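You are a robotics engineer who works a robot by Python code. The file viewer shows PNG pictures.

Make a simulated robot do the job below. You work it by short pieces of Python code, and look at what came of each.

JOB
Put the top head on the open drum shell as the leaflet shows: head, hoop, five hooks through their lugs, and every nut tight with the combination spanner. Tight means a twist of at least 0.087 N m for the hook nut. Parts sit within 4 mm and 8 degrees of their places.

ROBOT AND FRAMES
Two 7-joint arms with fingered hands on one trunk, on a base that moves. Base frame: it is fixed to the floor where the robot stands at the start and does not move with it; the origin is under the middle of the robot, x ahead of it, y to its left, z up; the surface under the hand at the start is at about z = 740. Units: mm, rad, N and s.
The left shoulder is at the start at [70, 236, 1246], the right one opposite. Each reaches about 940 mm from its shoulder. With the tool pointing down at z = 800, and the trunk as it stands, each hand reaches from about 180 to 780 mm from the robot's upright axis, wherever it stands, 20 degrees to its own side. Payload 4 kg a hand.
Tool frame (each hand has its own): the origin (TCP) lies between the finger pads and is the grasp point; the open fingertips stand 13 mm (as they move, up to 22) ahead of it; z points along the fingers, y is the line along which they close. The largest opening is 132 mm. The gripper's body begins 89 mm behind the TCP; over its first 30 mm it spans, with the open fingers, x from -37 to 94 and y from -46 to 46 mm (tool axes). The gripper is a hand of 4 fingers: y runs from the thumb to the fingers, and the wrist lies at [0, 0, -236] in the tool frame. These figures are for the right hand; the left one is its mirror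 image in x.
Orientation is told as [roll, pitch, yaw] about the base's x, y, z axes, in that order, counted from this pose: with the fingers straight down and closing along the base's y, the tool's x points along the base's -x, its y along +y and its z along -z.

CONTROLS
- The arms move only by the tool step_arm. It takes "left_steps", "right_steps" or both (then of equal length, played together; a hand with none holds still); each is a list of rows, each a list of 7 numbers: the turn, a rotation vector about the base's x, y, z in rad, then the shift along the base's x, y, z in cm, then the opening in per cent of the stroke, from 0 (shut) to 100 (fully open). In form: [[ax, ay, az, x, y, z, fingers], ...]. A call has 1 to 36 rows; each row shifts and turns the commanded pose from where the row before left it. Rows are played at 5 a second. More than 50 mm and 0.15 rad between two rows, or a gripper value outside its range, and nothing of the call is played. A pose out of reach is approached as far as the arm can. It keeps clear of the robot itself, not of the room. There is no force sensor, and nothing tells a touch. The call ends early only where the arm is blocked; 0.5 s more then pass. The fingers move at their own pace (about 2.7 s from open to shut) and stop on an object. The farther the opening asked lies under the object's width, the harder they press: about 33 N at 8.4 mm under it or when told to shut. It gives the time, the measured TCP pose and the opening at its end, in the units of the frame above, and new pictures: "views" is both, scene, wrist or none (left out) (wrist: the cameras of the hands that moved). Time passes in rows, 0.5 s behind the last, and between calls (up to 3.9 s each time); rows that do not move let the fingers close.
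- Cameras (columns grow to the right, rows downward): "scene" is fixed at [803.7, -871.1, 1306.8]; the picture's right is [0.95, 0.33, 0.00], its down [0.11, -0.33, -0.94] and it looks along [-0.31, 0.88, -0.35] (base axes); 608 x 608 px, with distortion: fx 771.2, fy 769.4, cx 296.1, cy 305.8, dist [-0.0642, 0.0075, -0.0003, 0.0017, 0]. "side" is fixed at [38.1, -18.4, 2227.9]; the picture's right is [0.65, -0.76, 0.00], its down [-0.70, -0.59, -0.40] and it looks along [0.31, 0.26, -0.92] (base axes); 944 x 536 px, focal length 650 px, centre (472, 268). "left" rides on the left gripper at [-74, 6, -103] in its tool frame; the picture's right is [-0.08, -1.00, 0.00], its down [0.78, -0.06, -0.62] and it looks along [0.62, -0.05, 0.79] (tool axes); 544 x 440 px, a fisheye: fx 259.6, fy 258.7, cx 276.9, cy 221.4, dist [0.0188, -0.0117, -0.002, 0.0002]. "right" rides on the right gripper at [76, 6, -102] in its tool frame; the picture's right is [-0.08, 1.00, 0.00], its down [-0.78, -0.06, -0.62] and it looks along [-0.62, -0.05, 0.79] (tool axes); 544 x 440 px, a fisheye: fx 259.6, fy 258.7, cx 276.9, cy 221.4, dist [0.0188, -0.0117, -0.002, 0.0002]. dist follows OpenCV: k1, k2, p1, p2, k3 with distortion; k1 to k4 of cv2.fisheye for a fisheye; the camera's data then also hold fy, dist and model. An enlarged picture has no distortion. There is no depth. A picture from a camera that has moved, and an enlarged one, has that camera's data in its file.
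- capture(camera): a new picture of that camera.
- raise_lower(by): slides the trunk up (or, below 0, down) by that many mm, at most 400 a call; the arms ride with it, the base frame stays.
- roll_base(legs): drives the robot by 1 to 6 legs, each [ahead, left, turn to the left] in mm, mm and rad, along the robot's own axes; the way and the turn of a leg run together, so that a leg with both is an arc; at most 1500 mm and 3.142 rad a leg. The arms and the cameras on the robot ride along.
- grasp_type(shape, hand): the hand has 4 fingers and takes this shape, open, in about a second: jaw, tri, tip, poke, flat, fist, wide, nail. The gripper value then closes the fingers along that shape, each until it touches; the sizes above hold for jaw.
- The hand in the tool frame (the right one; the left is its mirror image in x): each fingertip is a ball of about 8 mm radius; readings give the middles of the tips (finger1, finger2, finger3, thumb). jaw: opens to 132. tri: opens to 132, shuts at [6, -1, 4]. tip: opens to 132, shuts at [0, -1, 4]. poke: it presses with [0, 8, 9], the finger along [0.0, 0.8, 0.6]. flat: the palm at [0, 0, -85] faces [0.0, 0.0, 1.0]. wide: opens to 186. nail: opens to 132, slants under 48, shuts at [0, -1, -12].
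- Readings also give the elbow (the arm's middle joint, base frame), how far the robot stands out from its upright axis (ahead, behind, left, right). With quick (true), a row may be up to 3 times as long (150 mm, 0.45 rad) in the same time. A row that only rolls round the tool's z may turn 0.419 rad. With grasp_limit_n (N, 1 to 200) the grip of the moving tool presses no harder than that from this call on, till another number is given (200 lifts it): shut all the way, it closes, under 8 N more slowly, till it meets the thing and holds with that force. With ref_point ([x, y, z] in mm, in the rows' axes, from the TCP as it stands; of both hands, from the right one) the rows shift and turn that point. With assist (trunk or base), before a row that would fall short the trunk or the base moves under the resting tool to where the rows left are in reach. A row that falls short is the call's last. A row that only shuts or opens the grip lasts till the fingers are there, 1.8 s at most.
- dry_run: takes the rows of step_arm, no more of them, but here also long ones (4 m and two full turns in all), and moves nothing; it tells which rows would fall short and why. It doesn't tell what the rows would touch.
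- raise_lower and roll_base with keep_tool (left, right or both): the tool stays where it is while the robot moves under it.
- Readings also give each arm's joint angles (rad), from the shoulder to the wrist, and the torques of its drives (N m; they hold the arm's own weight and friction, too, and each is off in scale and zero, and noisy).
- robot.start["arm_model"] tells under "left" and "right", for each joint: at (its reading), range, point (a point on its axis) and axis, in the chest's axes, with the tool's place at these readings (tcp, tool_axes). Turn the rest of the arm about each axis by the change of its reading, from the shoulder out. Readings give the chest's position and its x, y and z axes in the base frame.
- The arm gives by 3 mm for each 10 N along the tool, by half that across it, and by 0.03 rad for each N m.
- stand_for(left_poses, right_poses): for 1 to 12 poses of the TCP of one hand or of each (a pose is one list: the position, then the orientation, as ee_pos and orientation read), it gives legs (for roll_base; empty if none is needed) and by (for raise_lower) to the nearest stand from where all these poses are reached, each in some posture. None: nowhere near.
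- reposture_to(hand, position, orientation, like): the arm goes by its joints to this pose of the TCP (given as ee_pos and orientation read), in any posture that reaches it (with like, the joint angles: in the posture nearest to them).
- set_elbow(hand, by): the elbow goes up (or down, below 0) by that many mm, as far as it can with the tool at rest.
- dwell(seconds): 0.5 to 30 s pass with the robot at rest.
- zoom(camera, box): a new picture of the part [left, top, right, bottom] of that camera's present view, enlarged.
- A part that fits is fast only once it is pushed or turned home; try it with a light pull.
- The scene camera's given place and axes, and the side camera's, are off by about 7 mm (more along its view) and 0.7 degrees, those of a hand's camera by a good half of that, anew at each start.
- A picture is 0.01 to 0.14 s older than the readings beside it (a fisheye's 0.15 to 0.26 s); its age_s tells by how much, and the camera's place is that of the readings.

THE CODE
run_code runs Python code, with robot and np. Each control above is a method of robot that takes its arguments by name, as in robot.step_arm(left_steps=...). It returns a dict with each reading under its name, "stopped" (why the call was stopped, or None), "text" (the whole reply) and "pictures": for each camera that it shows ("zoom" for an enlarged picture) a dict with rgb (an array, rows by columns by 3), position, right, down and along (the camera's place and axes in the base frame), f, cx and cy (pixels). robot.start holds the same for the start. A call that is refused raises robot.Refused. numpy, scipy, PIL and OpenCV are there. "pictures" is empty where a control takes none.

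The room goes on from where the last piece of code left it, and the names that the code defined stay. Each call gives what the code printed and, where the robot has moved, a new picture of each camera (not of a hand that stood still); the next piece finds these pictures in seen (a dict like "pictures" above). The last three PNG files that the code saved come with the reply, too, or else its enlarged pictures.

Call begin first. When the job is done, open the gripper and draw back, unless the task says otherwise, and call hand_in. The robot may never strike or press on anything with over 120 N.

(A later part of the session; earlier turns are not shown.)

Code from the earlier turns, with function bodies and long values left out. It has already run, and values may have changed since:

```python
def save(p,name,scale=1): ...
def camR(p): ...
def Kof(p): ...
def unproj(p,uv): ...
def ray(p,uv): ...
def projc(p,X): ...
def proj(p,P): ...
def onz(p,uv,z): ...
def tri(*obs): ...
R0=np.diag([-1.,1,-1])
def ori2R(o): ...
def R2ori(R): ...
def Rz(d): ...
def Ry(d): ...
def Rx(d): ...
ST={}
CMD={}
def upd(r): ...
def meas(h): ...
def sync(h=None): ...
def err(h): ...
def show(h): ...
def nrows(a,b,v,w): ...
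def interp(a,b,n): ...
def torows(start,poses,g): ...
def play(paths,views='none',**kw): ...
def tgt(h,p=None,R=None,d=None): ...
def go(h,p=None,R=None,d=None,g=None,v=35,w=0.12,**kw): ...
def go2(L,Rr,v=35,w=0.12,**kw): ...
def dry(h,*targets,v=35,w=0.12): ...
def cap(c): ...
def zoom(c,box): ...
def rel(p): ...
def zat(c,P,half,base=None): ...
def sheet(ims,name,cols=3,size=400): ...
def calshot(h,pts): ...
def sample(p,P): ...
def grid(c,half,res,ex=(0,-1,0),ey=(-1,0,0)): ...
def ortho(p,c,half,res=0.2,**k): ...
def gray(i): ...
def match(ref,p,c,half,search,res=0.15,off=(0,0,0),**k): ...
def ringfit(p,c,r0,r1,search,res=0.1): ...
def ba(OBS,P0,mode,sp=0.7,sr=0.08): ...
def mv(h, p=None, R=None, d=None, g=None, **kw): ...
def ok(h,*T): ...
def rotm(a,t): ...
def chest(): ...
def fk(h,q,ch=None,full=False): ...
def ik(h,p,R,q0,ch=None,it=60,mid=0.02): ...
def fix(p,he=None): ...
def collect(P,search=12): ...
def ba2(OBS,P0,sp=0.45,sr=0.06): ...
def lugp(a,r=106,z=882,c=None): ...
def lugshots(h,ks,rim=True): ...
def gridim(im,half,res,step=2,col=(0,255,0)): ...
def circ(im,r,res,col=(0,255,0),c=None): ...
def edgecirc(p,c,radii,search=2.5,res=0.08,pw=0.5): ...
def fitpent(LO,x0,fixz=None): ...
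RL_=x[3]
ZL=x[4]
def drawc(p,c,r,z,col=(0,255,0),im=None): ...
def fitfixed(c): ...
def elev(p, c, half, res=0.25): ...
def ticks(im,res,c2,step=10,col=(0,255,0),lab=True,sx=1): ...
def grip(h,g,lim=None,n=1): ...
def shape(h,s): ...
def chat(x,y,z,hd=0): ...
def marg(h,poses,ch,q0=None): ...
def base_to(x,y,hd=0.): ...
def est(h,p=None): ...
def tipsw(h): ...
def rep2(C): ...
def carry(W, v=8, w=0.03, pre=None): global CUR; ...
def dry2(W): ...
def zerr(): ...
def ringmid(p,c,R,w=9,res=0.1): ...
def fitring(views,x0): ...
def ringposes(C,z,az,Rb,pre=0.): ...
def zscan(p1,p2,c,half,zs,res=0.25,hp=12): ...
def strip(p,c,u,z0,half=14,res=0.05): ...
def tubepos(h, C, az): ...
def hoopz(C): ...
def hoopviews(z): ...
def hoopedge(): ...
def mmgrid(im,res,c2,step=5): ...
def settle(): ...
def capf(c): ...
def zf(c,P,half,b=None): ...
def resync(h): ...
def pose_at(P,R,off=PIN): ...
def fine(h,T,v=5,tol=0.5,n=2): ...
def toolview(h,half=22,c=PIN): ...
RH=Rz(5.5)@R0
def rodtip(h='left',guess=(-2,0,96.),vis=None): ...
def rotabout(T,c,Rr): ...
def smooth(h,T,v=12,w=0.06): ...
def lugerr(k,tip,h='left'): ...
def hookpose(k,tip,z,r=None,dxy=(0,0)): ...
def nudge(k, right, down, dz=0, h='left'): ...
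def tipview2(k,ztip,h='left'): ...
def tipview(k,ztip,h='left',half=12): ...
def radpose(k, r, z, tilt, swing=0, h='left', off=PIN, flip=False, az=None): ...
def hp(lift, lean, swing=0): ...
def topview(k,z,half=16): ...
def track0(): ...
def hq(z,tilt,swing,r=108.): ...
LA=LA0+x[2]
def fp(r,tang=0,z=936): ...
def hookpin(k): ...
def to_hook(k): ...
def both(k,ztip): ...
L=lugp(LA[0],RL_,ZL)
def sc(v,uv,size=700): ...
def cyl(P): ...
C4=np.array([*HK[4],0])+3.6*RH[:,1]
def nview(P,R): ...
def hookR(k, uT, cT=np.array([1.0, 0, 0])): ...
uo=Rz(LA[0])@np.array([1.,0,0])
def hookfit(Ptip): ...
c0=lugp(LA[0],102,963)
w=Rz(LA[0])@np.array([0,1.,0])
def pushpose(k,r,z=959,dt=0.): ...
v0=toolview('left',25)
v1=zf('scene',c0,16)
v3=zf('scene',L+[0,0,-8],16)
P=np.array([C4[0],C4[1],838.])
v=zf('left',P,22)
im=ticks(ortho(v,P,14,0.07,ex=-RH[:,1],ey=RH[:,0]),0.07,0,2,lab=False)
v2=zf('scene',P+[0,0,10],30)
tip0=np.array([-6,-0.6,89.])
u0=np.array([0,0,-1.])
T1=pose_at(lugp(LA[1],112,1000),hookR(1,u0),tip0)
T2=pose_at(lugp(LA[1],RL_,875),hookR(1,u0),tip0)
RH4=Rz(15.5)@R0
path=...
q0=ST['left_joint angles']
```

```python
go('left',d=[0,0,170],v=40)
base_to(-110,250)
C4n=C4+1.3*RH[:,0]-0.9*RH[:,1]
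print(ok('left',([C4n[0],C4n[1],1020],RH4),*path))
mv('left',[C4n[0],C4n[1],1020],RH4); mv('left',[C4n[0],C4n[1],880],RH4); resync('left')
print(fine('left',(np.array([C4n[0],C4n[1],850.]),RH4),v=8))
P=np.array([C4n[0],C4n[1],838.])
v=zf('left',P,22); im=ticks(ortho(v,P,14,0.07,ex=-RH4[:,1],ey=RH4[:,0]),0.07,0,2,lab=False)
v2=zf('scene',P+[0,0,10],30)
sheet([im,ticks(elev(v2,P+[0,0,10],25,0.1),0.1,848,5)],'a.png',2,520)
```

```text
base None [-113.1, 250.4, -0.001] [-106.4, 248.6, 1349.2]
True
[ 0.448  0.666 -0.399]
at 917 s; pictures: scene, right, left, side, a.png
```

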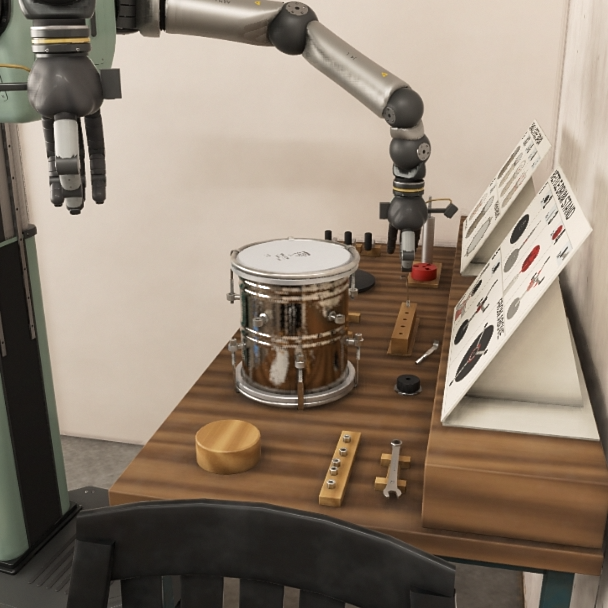

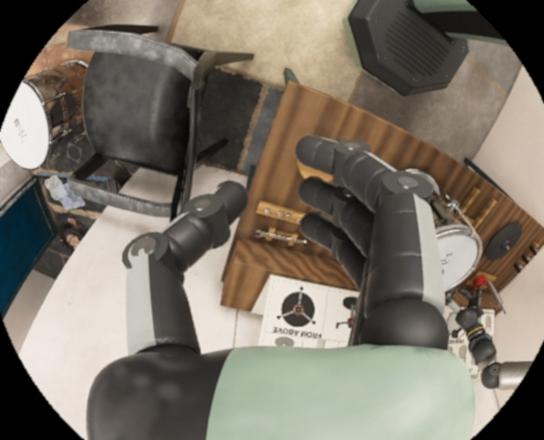

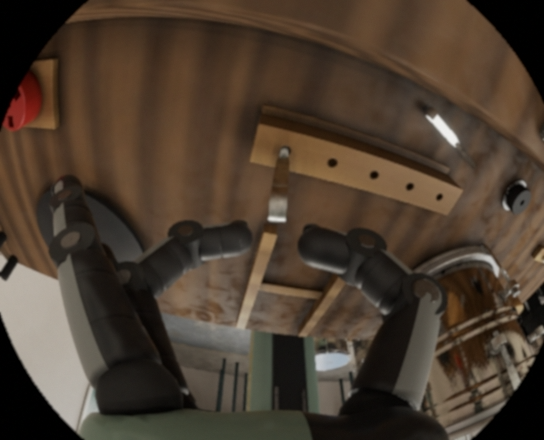

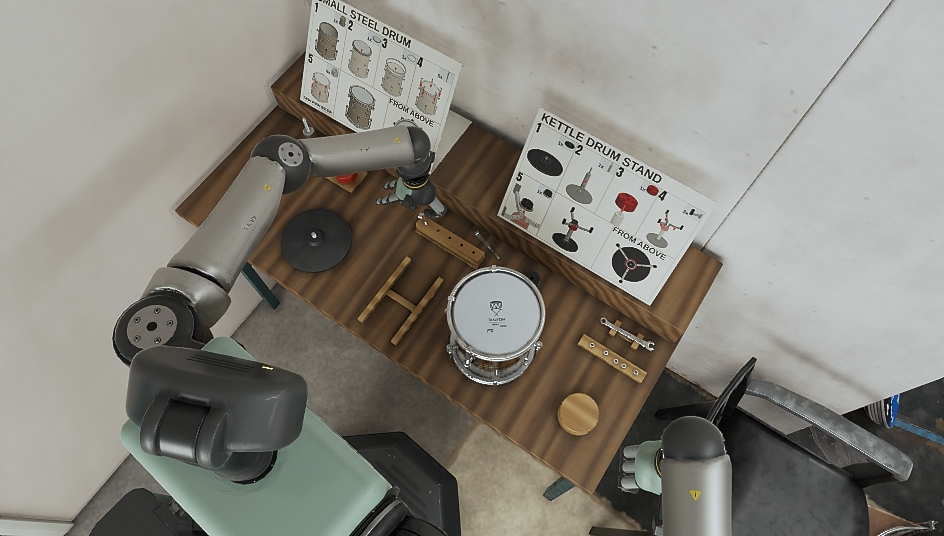

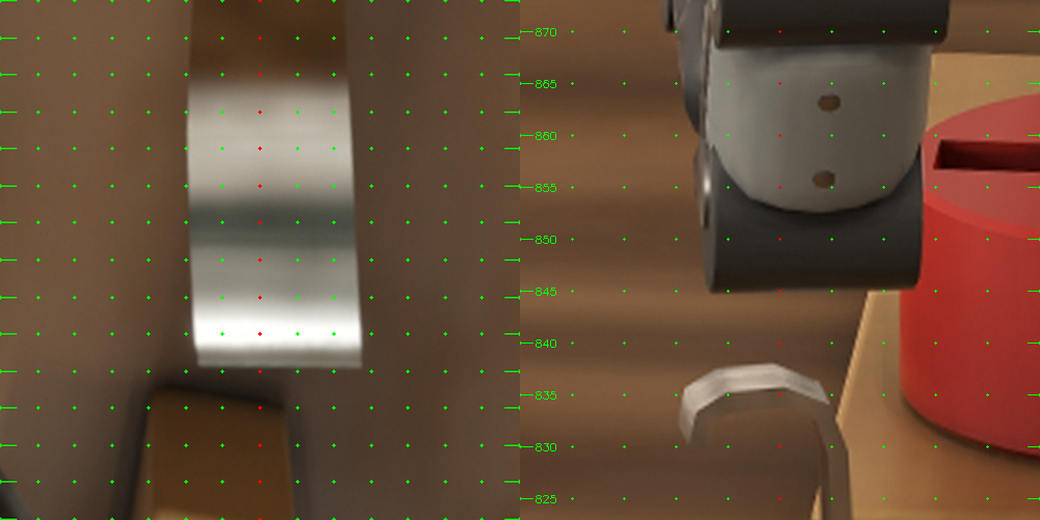

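```python
print(fine('left',(np.array([C4n[0],C4n[1],831.5]),RH4),v=5))
grip('left',0,lim=3,n=3); print(ST['left_grip_width'])
smooth('left',tgt('left',d=[0,0,15]),v=5); print(ST['left_grip_width'])
vb=toolview('left',16,c=[0,0,-6])
p,R=CMD['left']
play({'left':[(p+[0,0,6*(i%2)],R) for i in range(1,9)]})
play({'left':[(p+[3*((i%2)*2-1),3*((i//2%2)*2-1),0],R) for i in range(1,9)]+[(p,R)]})
smooth('left',tgt('left',d=[0,0,26]),v=5); print(ST['left_grip_width'])
vc=toolview('left',16,c=[0,0,-6]); t=est('left')[0]; print(t)
vE=zf('scene',t+[0,0,-45],55); vF=toolview('left',20,c=[-6,0,85])
sheet([vb,vc,vE,vF],'a.png',2,600)
```

```text
[ 0.948 -0.184  0.151]
3.0
2.7
0.0
[532.196 557.179 874.001]
at 932 s; pictures: scene, left, side, a.png
```

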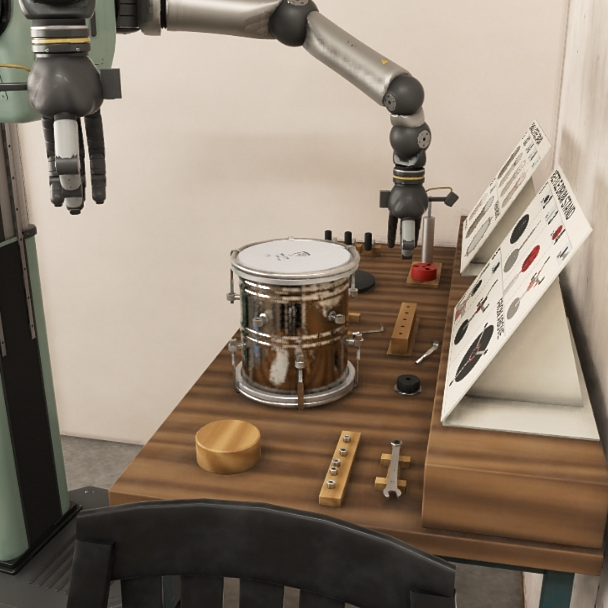

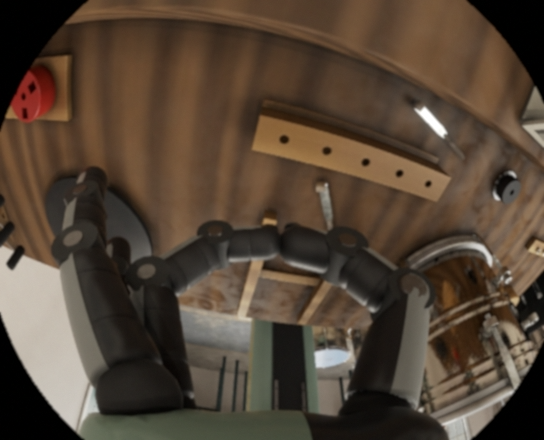

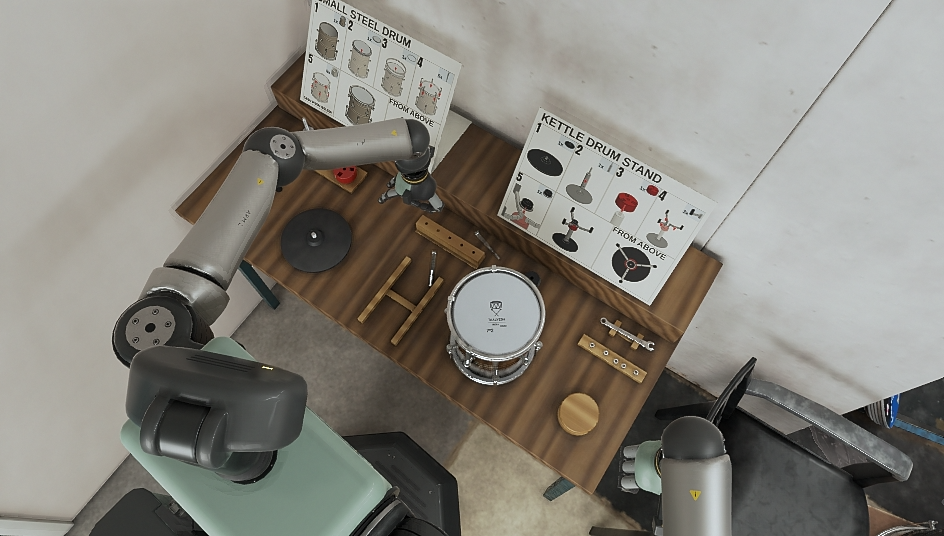

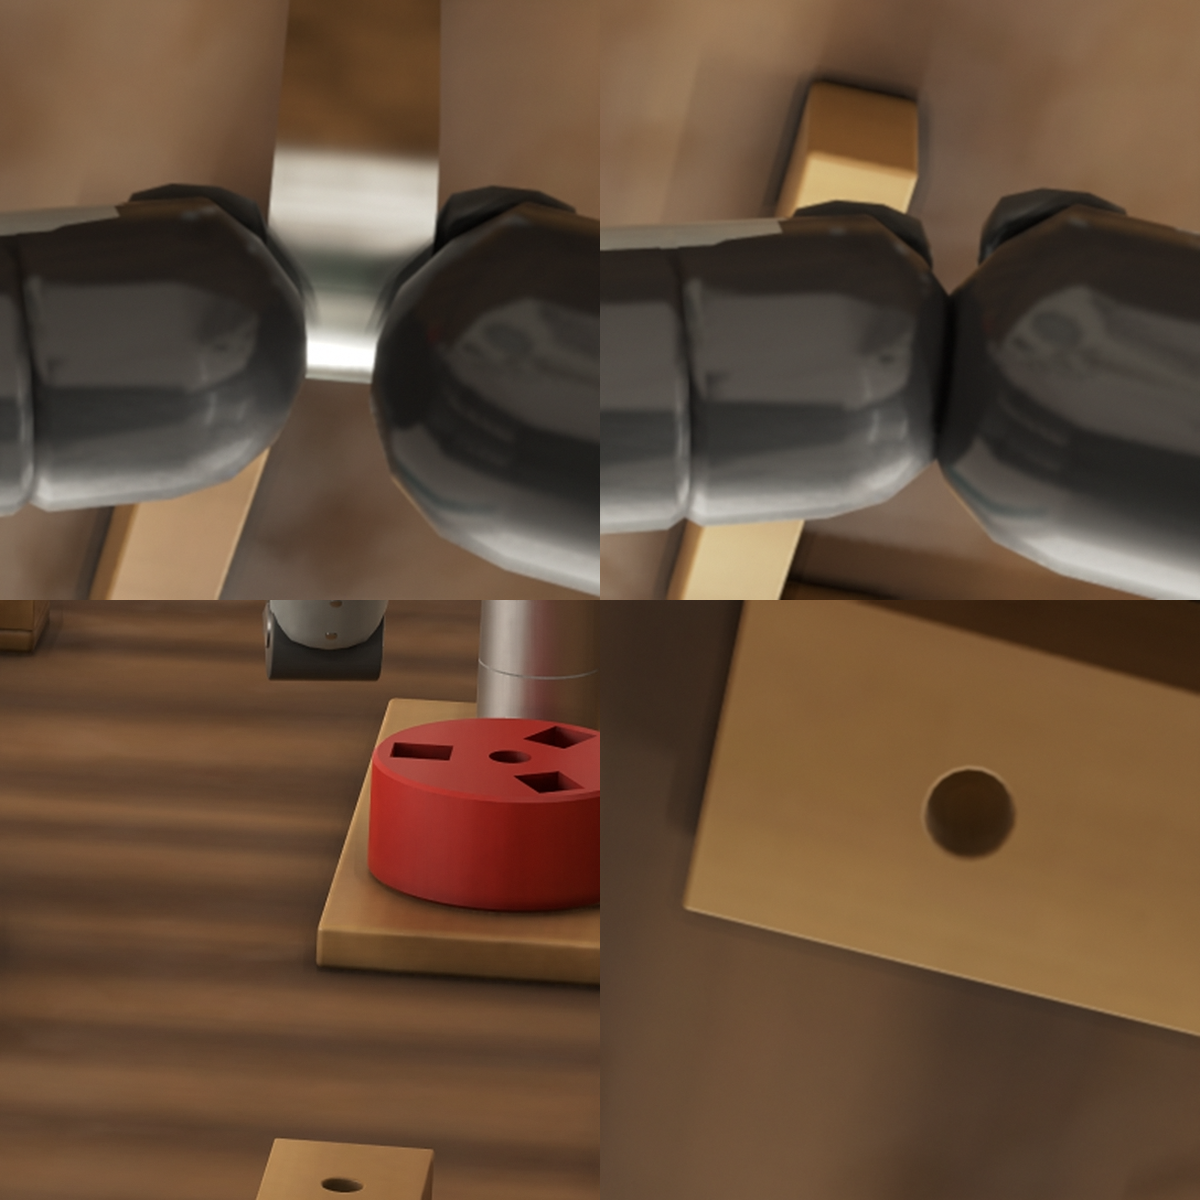

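```python
grip('left',30,n=1)
mv('left',[480,480,930],RH); settle()
vs=capf('side'); H4=onz(vs,[(433,268)],745)[0]; print(H4)
v1=zf('left',H4,65); v2=zf('side',H4,65); v3=zf('scene',H4,65); H0=np.array([607,405,745.]); v4=zf('side',H0,65); v5=zf('scene',H0,65); v6=zf('left',H0,65)
sheet([v1,v2,v3,v6,v4,v5],'a.png',3,600)
```

```text
[470.936 470.915 745.   ]
at 935 s; pictures: scene, left, side, a.png
```

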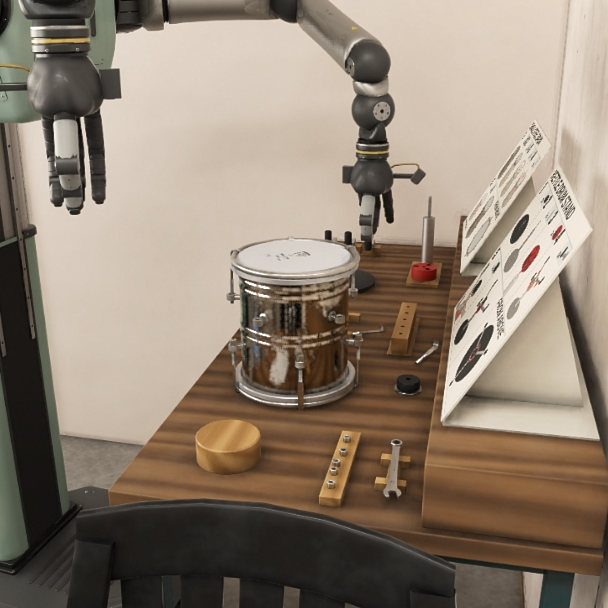

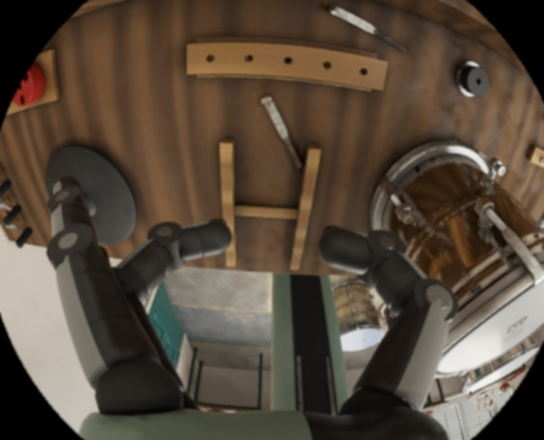

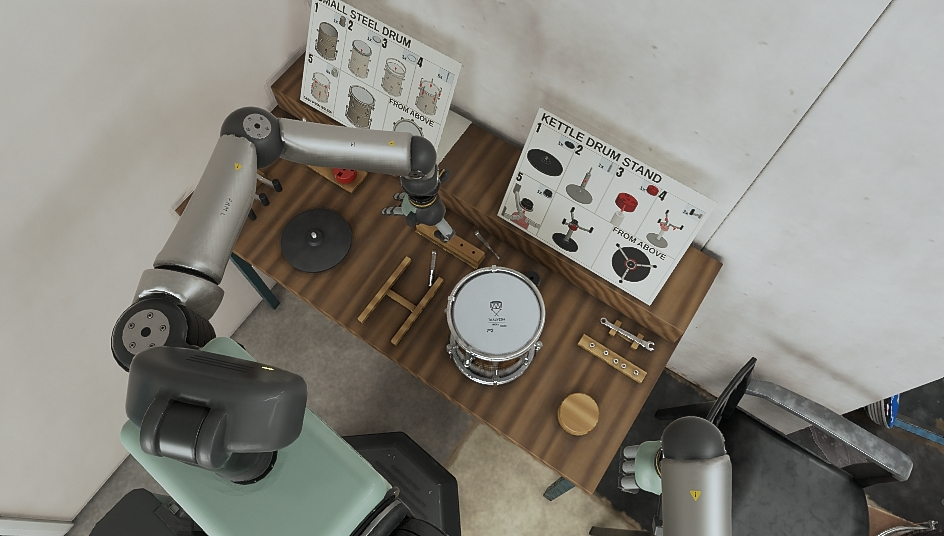

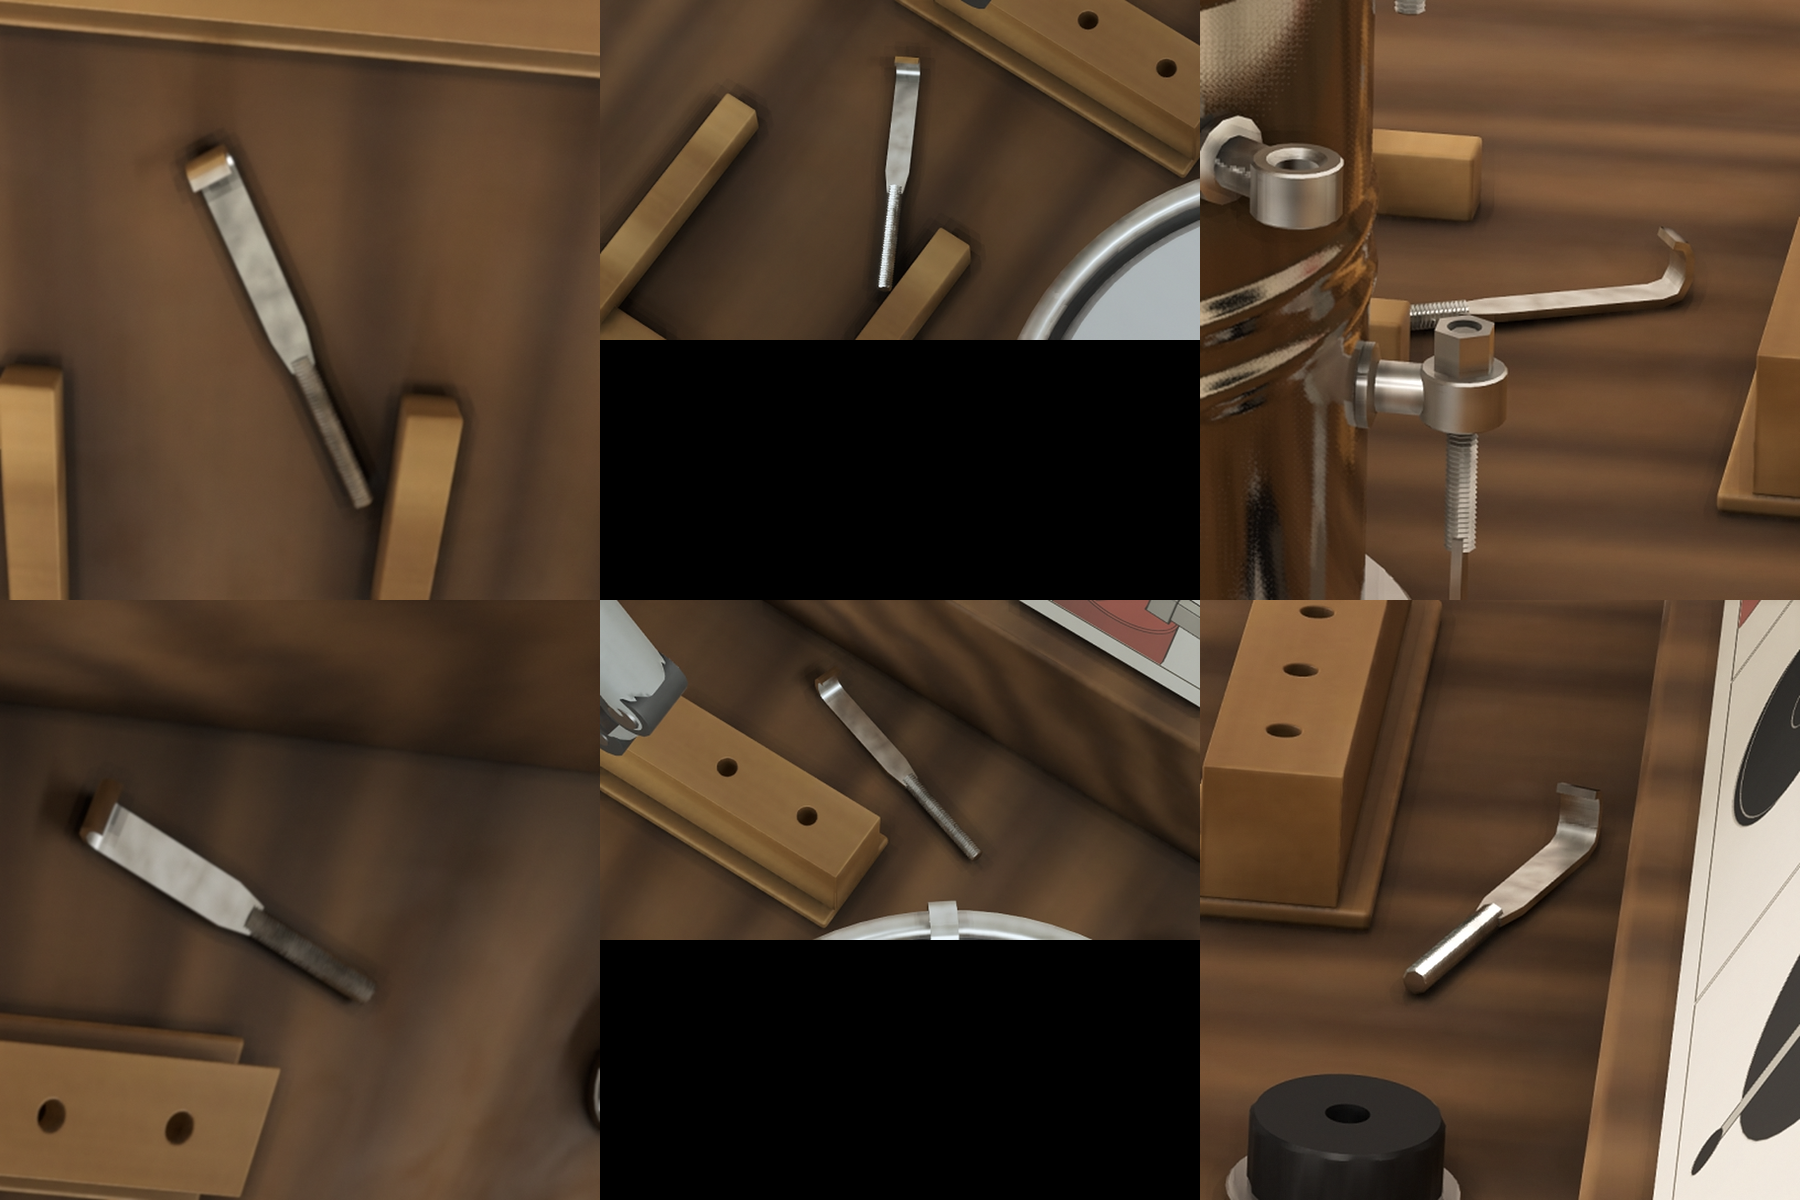

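```python
def T2v(va,a,vb,b,s=600): 
    X,e=tri((va,sc(va,a,s)),(vb,sc(vb,b,s))); return np.round(X,1),e
print('h4 tip',T2v(v1,(361,502),v2,(285,288)),'thread top',T2v(v1,(302,364),v2,(295,188)))
print('h4 thread top(scene)',T2v(v1,(302,364),v3,(268,309)),'lip',T2v(v1,(216,184),v3,(462,234)))
print('h0 tip',T2v(v6,(366,391),v5,(216,380)),'thread top',T2v(v6,(253,319),v5,(292,311)),'lip',T2v(v6,(104,214),v5,(378,192)))
sa=capf('scene'); sb=capf('side')
for n,a,b in [('kettle BL',(441,424),(527,223)),('kettle TR',(591,228),(719,205)),('kettle TL',(560,168),(540,108)),('kettle BR',(441,424),(652,304)),('small TR',(550,149),(463,64)),('small BR',(461,274),(432,173))]:
    print(n,tri((sa,np.array(a,float)),(sb,np.array(b,float))))
for n,uv,z in [('blk corner',(417,226),778),('blk',(423,215),778),('blk',(486,253),778),('blk',(478,264),778),('Hbar1 end',(441,279),756),('Hbar2 end',(408,259),756),('Hbar1 near',(394,343),756),('Hbar2 near',(361,319),756),('kettle BLs',(499,213),830),('shelf',(516,237),830),('shelf',(677,337),830),('plate',(316,240),750),('plate edge',(346,260),750)]:
    print(n,onz(sb,[uv],z)[0])
im=ortho(sb,[480,480,745],(260,220),0.5); save(ticks(im,0.5,0,20,lab=False),'a.png')
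```

```text
h4 tip (array([430.4, 443.9, 744.6]), [0.96, 0.96]) thread top (array([463.8, 467.6, 745.5]), [0.38, 0.38])
h4 thread top(scene) (array([463.9, 467.8, 743.6]), [0.91, 0.91]) lip (array([501.4, 495.2, 754.7]), [0.51, 0.51])
h0 tip (array([598. , 362.3, 743.2]), [0.49, 0.49]) thread top (array([606.4, 401.5, 743.4]), [0.07, 0.07]) lip (array([615.9, 450.3, 752.6]), [0.07, 0.07])
kettle BL (array([697.39 , 360.057, 669.862]), [58.72, 58.72])
kettle TR (array([ 843.58 ,    7.371, 1095.283]), [0.98, 0.98])
kettle TL (array([ 803.616,  430.529, 1087.425]), [0.81, 0.81])
kettle BR (array([698.456,  -5.96 , 835.145]), [3.33, 3.33])
small TR (array([ 783.787,  634.538, 1088.266]), [3.79, 3.79])
small BR (array([636.512, 615.09 , 834.569]), [2.45, 2.45])
blk corner [522.065 567.601 778.   ]
blk [555.255 576.964 778.   ]
blk [576.439 386.293 778.   ]
blk [540.771 382.343 778.   ]
Hbar1 end [458.251 432.47  756.   ]
Hbar2 end [445.818 531.554 756.   ]
Hbar1 near [262.645 409.51  756.   ]
Hbar2 near [255.505 511.268 756.   ]
kettle BLs [661.318 416.336 830.   ]
shelf [636.828 343.387 830.   ]
shelf [674.303 -92.54  830.   ]
plate [335.66  749.213 750.   ]
plate edge [344.951 651.317 750.   ]
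at 935 s; pictures: a.png
```

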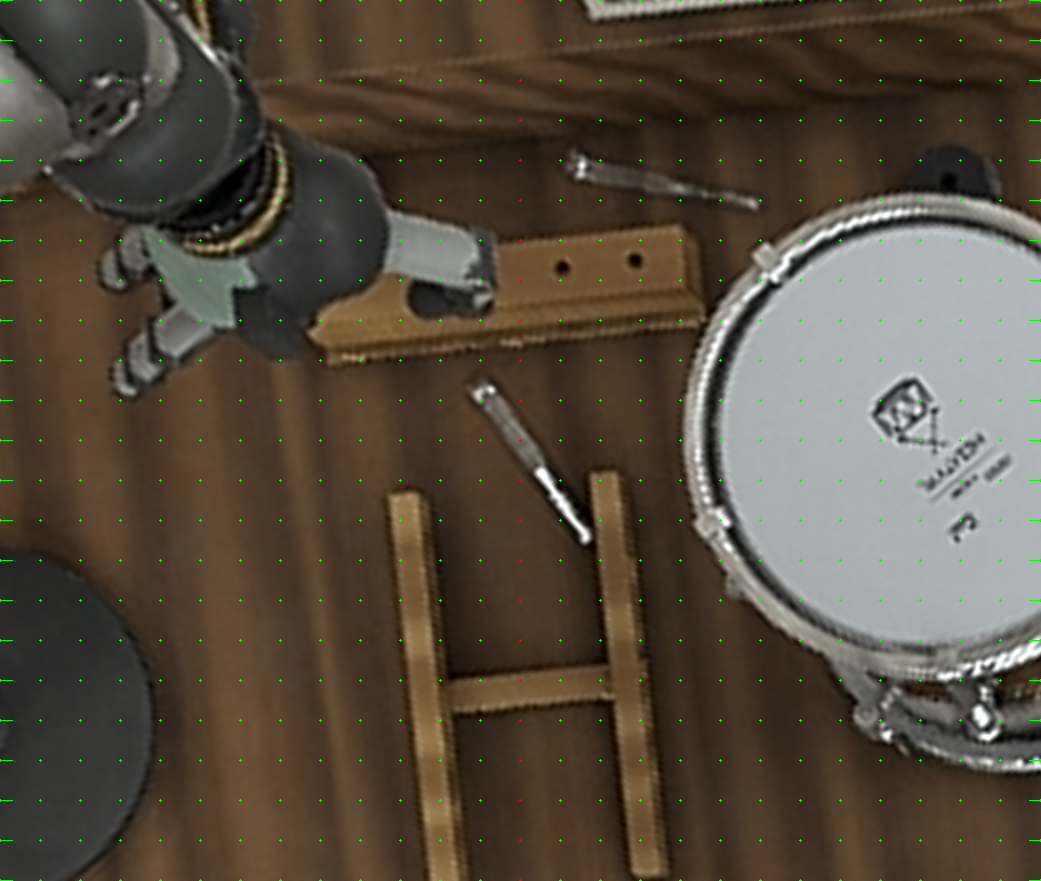

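```python
shape('left','tip'); grip('left',15,n=2)
a4=np.array([463.8-430.4,467.6-443.9,0]); a4/=np.linalg.norm(a4); tip4=np.array([430.4,443.9,743.5]); G=tip4+89.8*a4; G[2]=752; print(G)
Rg=Rz(21)@R0
mv('left',*pose_at(G+[0,0,70],Rg)); resync('left'); print(fine('left',pose_at(G+[0,0,25],Rg),v=10))
v=zf('left',G,30); im=ticks(ortho(v,G,20,0.08,ex=-Rg[:,1],ey=Rg[:,0]),0.08,0,2,lab=False)
v2=zf('scene',G+[0,0,15],40)
sheet([im,ticks(elev(v2,G+[0,0,15],36,0.12),0.12,767,5)],'a.png',2,700)
```

```text
[503.636 495.867 752.   ]
[-0.293  0.581 -0.365]
at 945 s; pictures: scene, left, side, a.png
```

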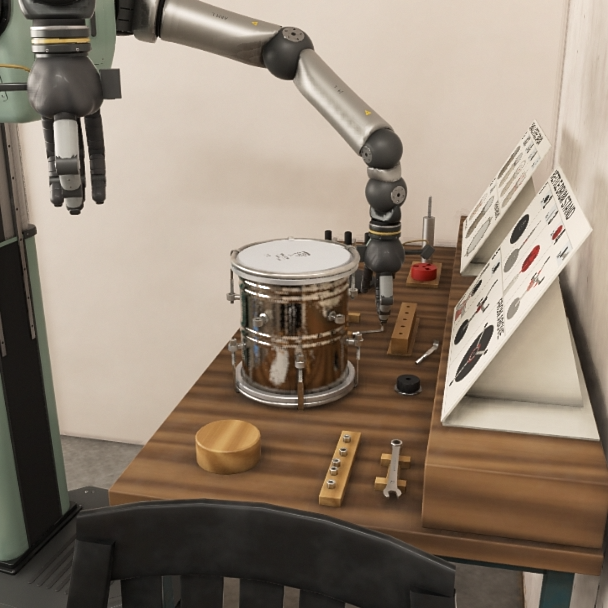

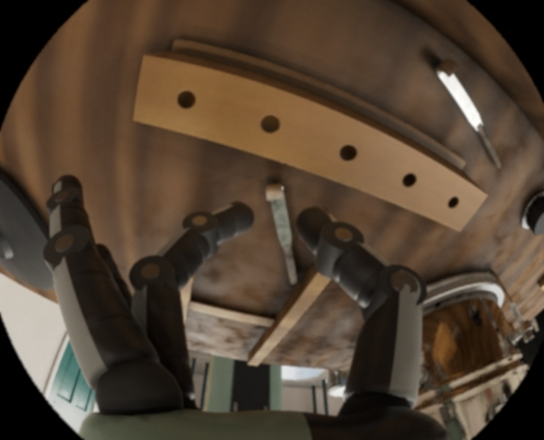

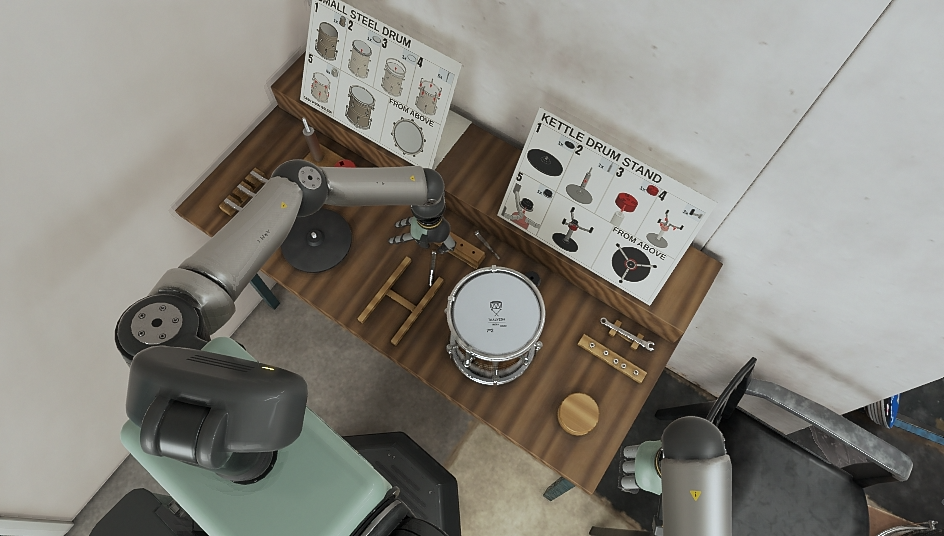

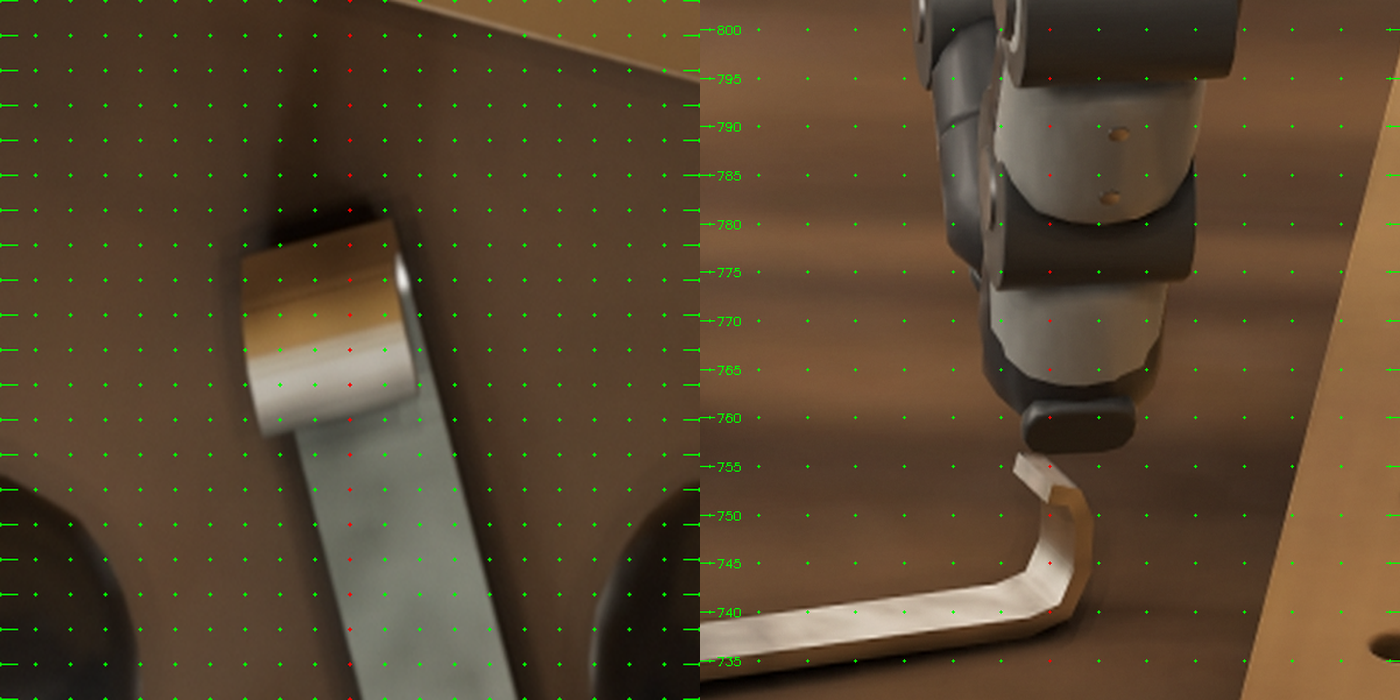

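```python
G2=G+1.8*Rg[:,1]+[0,0,0.6]
print(fine('left',pose_at(G2,Rg),v=4))
def cview(G):
    t=est('left')[0]; v2=zf('scene',t+[0,0,-5],22); return [toolview('left',18),ticks(elev(v2,t+[0,0,-5],20,0.08),0.08,t[2]-5,2)]
i1=cview(G)
grip('left',0,lim=3,n=3); print(ST['left_grip_width'],ST['left_fingertips'])
i2=cview(G)
sheet(i1+i2,'a.png',4,480)
```

```text
[-0.365  0.392  0.401]
3.5 [[-23.1, 94.3, -5.3], [0.2, 10.0, 4.4], [23.2, 95.8, -6.4], [-0.6, -10.9, 4.6]]
at 951 s; pictures: scene, left, side, a.png
```

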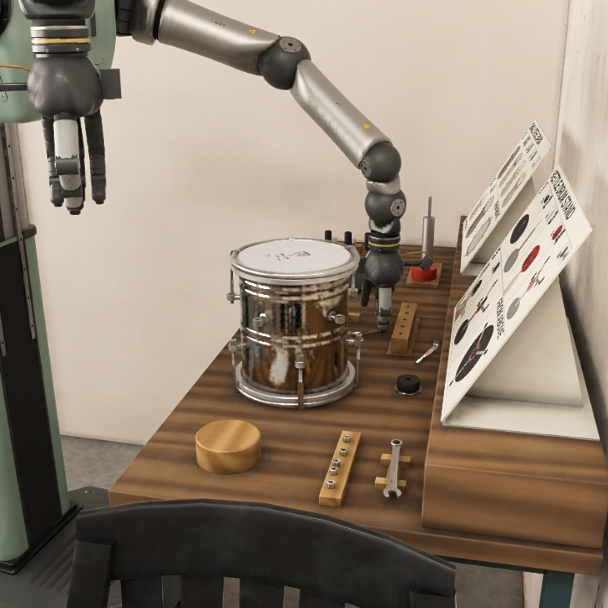

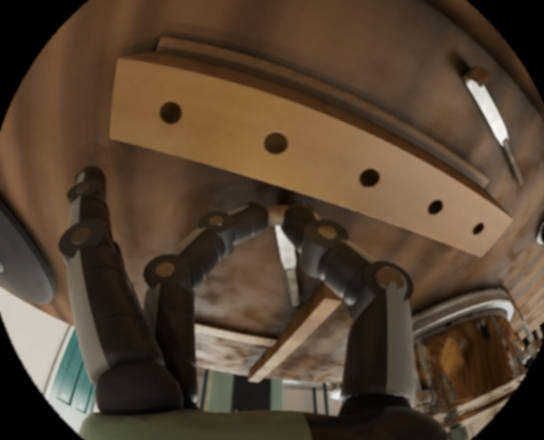

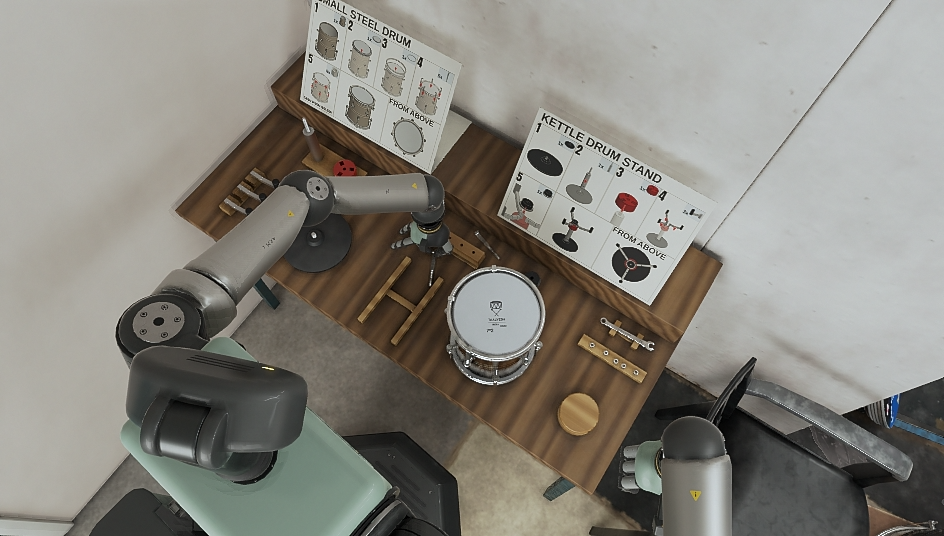

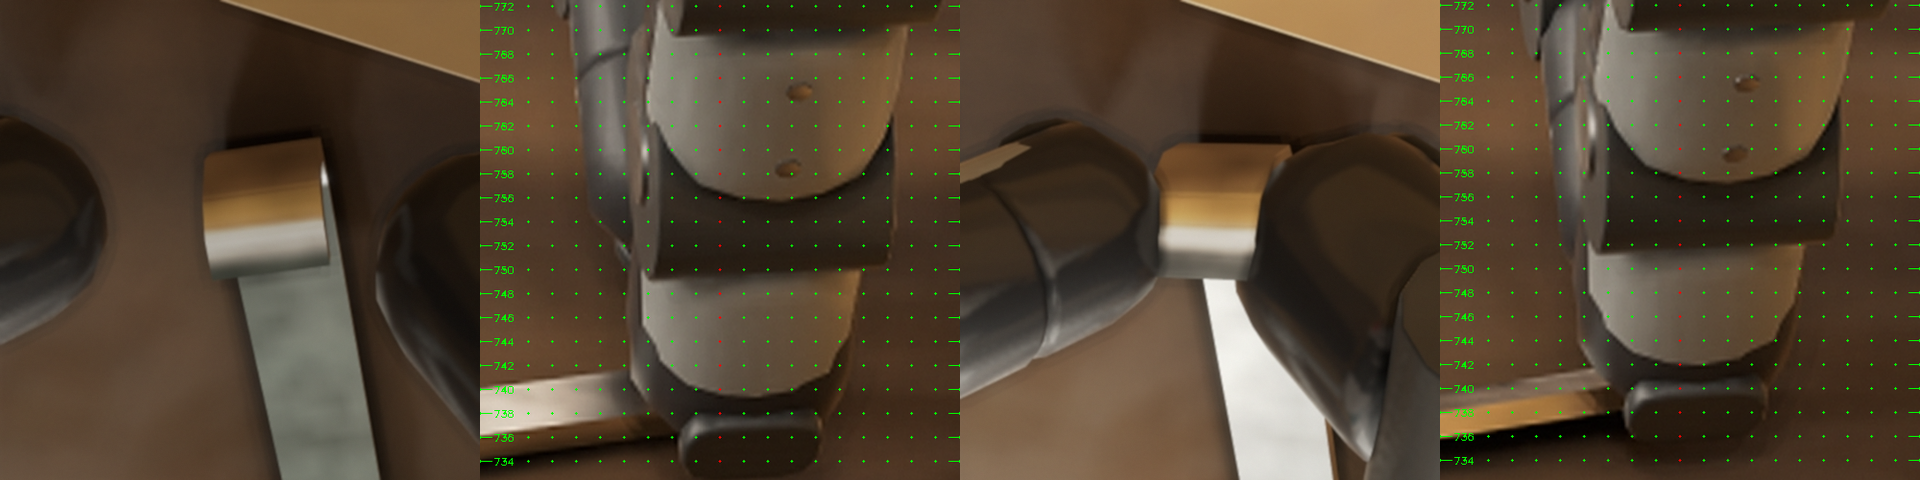

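```python
z=G2[2]+0.6
P1=[pose_at([486,524,z],Rz(40)@R0),pose_at([486,560,z],Rz(52)@R0),pose_at([490,600,z],Rz(61)@R0),pose_at([495,675,z],Rz(68)@R0)]
print(ok('left',*P1))
smooth('left',P1[0],v=5,w=0.05); print(ST['left_grip_width'])
i1=[capf('left'),toolview('left',18)]
if ST['left_grip_width']>1:
    smooth('left',P1[1],v=6,w=0.05); print(ST['left_grip_width'])
i2=[capf('left'),toolview('left',18)]
sheet(i1+i2,'a.png',4,480)
```

```text
True
0.1
at 954 s; pictures: scene, left, side, a.png
```

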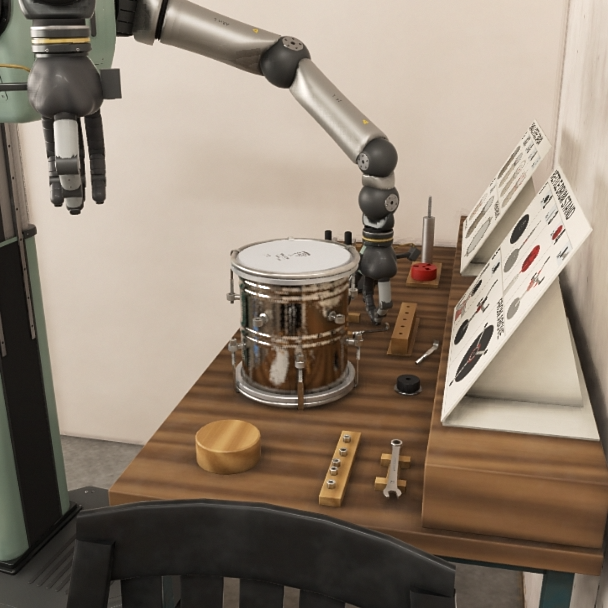

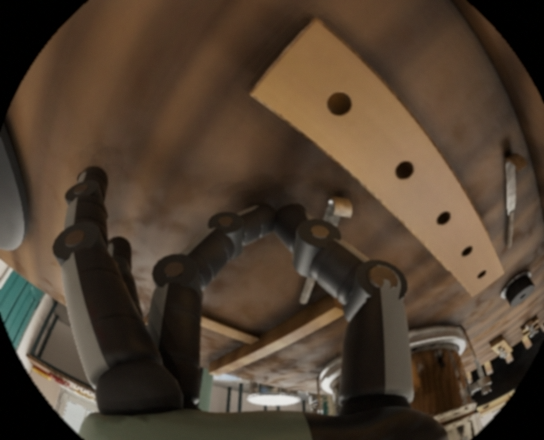

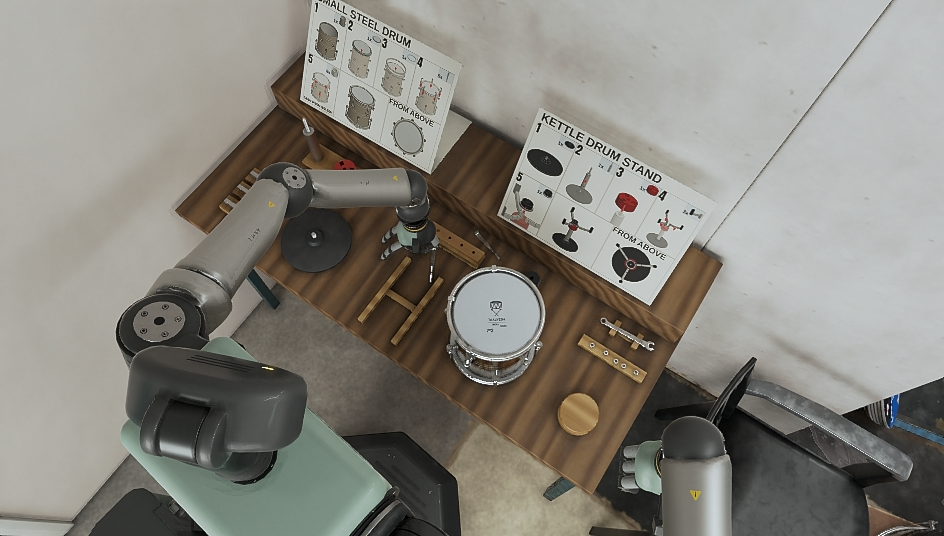

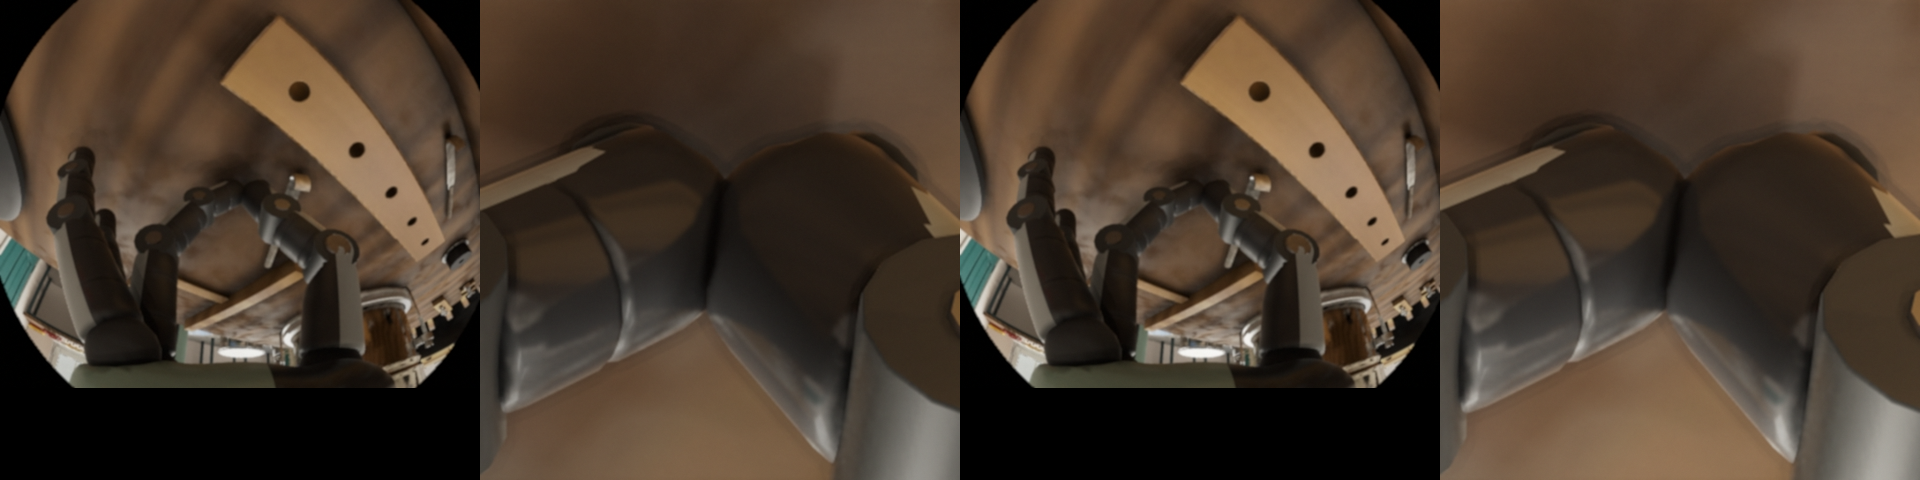

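```python
go('left',d=[0,0,40],v=10); grip('left',45,n=1)
mv('left',[470,500,850],Rz(35)@R0); settle()
vl=capf('left'); vz=zf('left',[470,490,743],85)
save(ticks(ortho(vz,[470,490,743],75,0.15),0.15,0,10,lab=False),'a.png')
```

```text
at 958 s; pictures: scene, left, side, a.png
```

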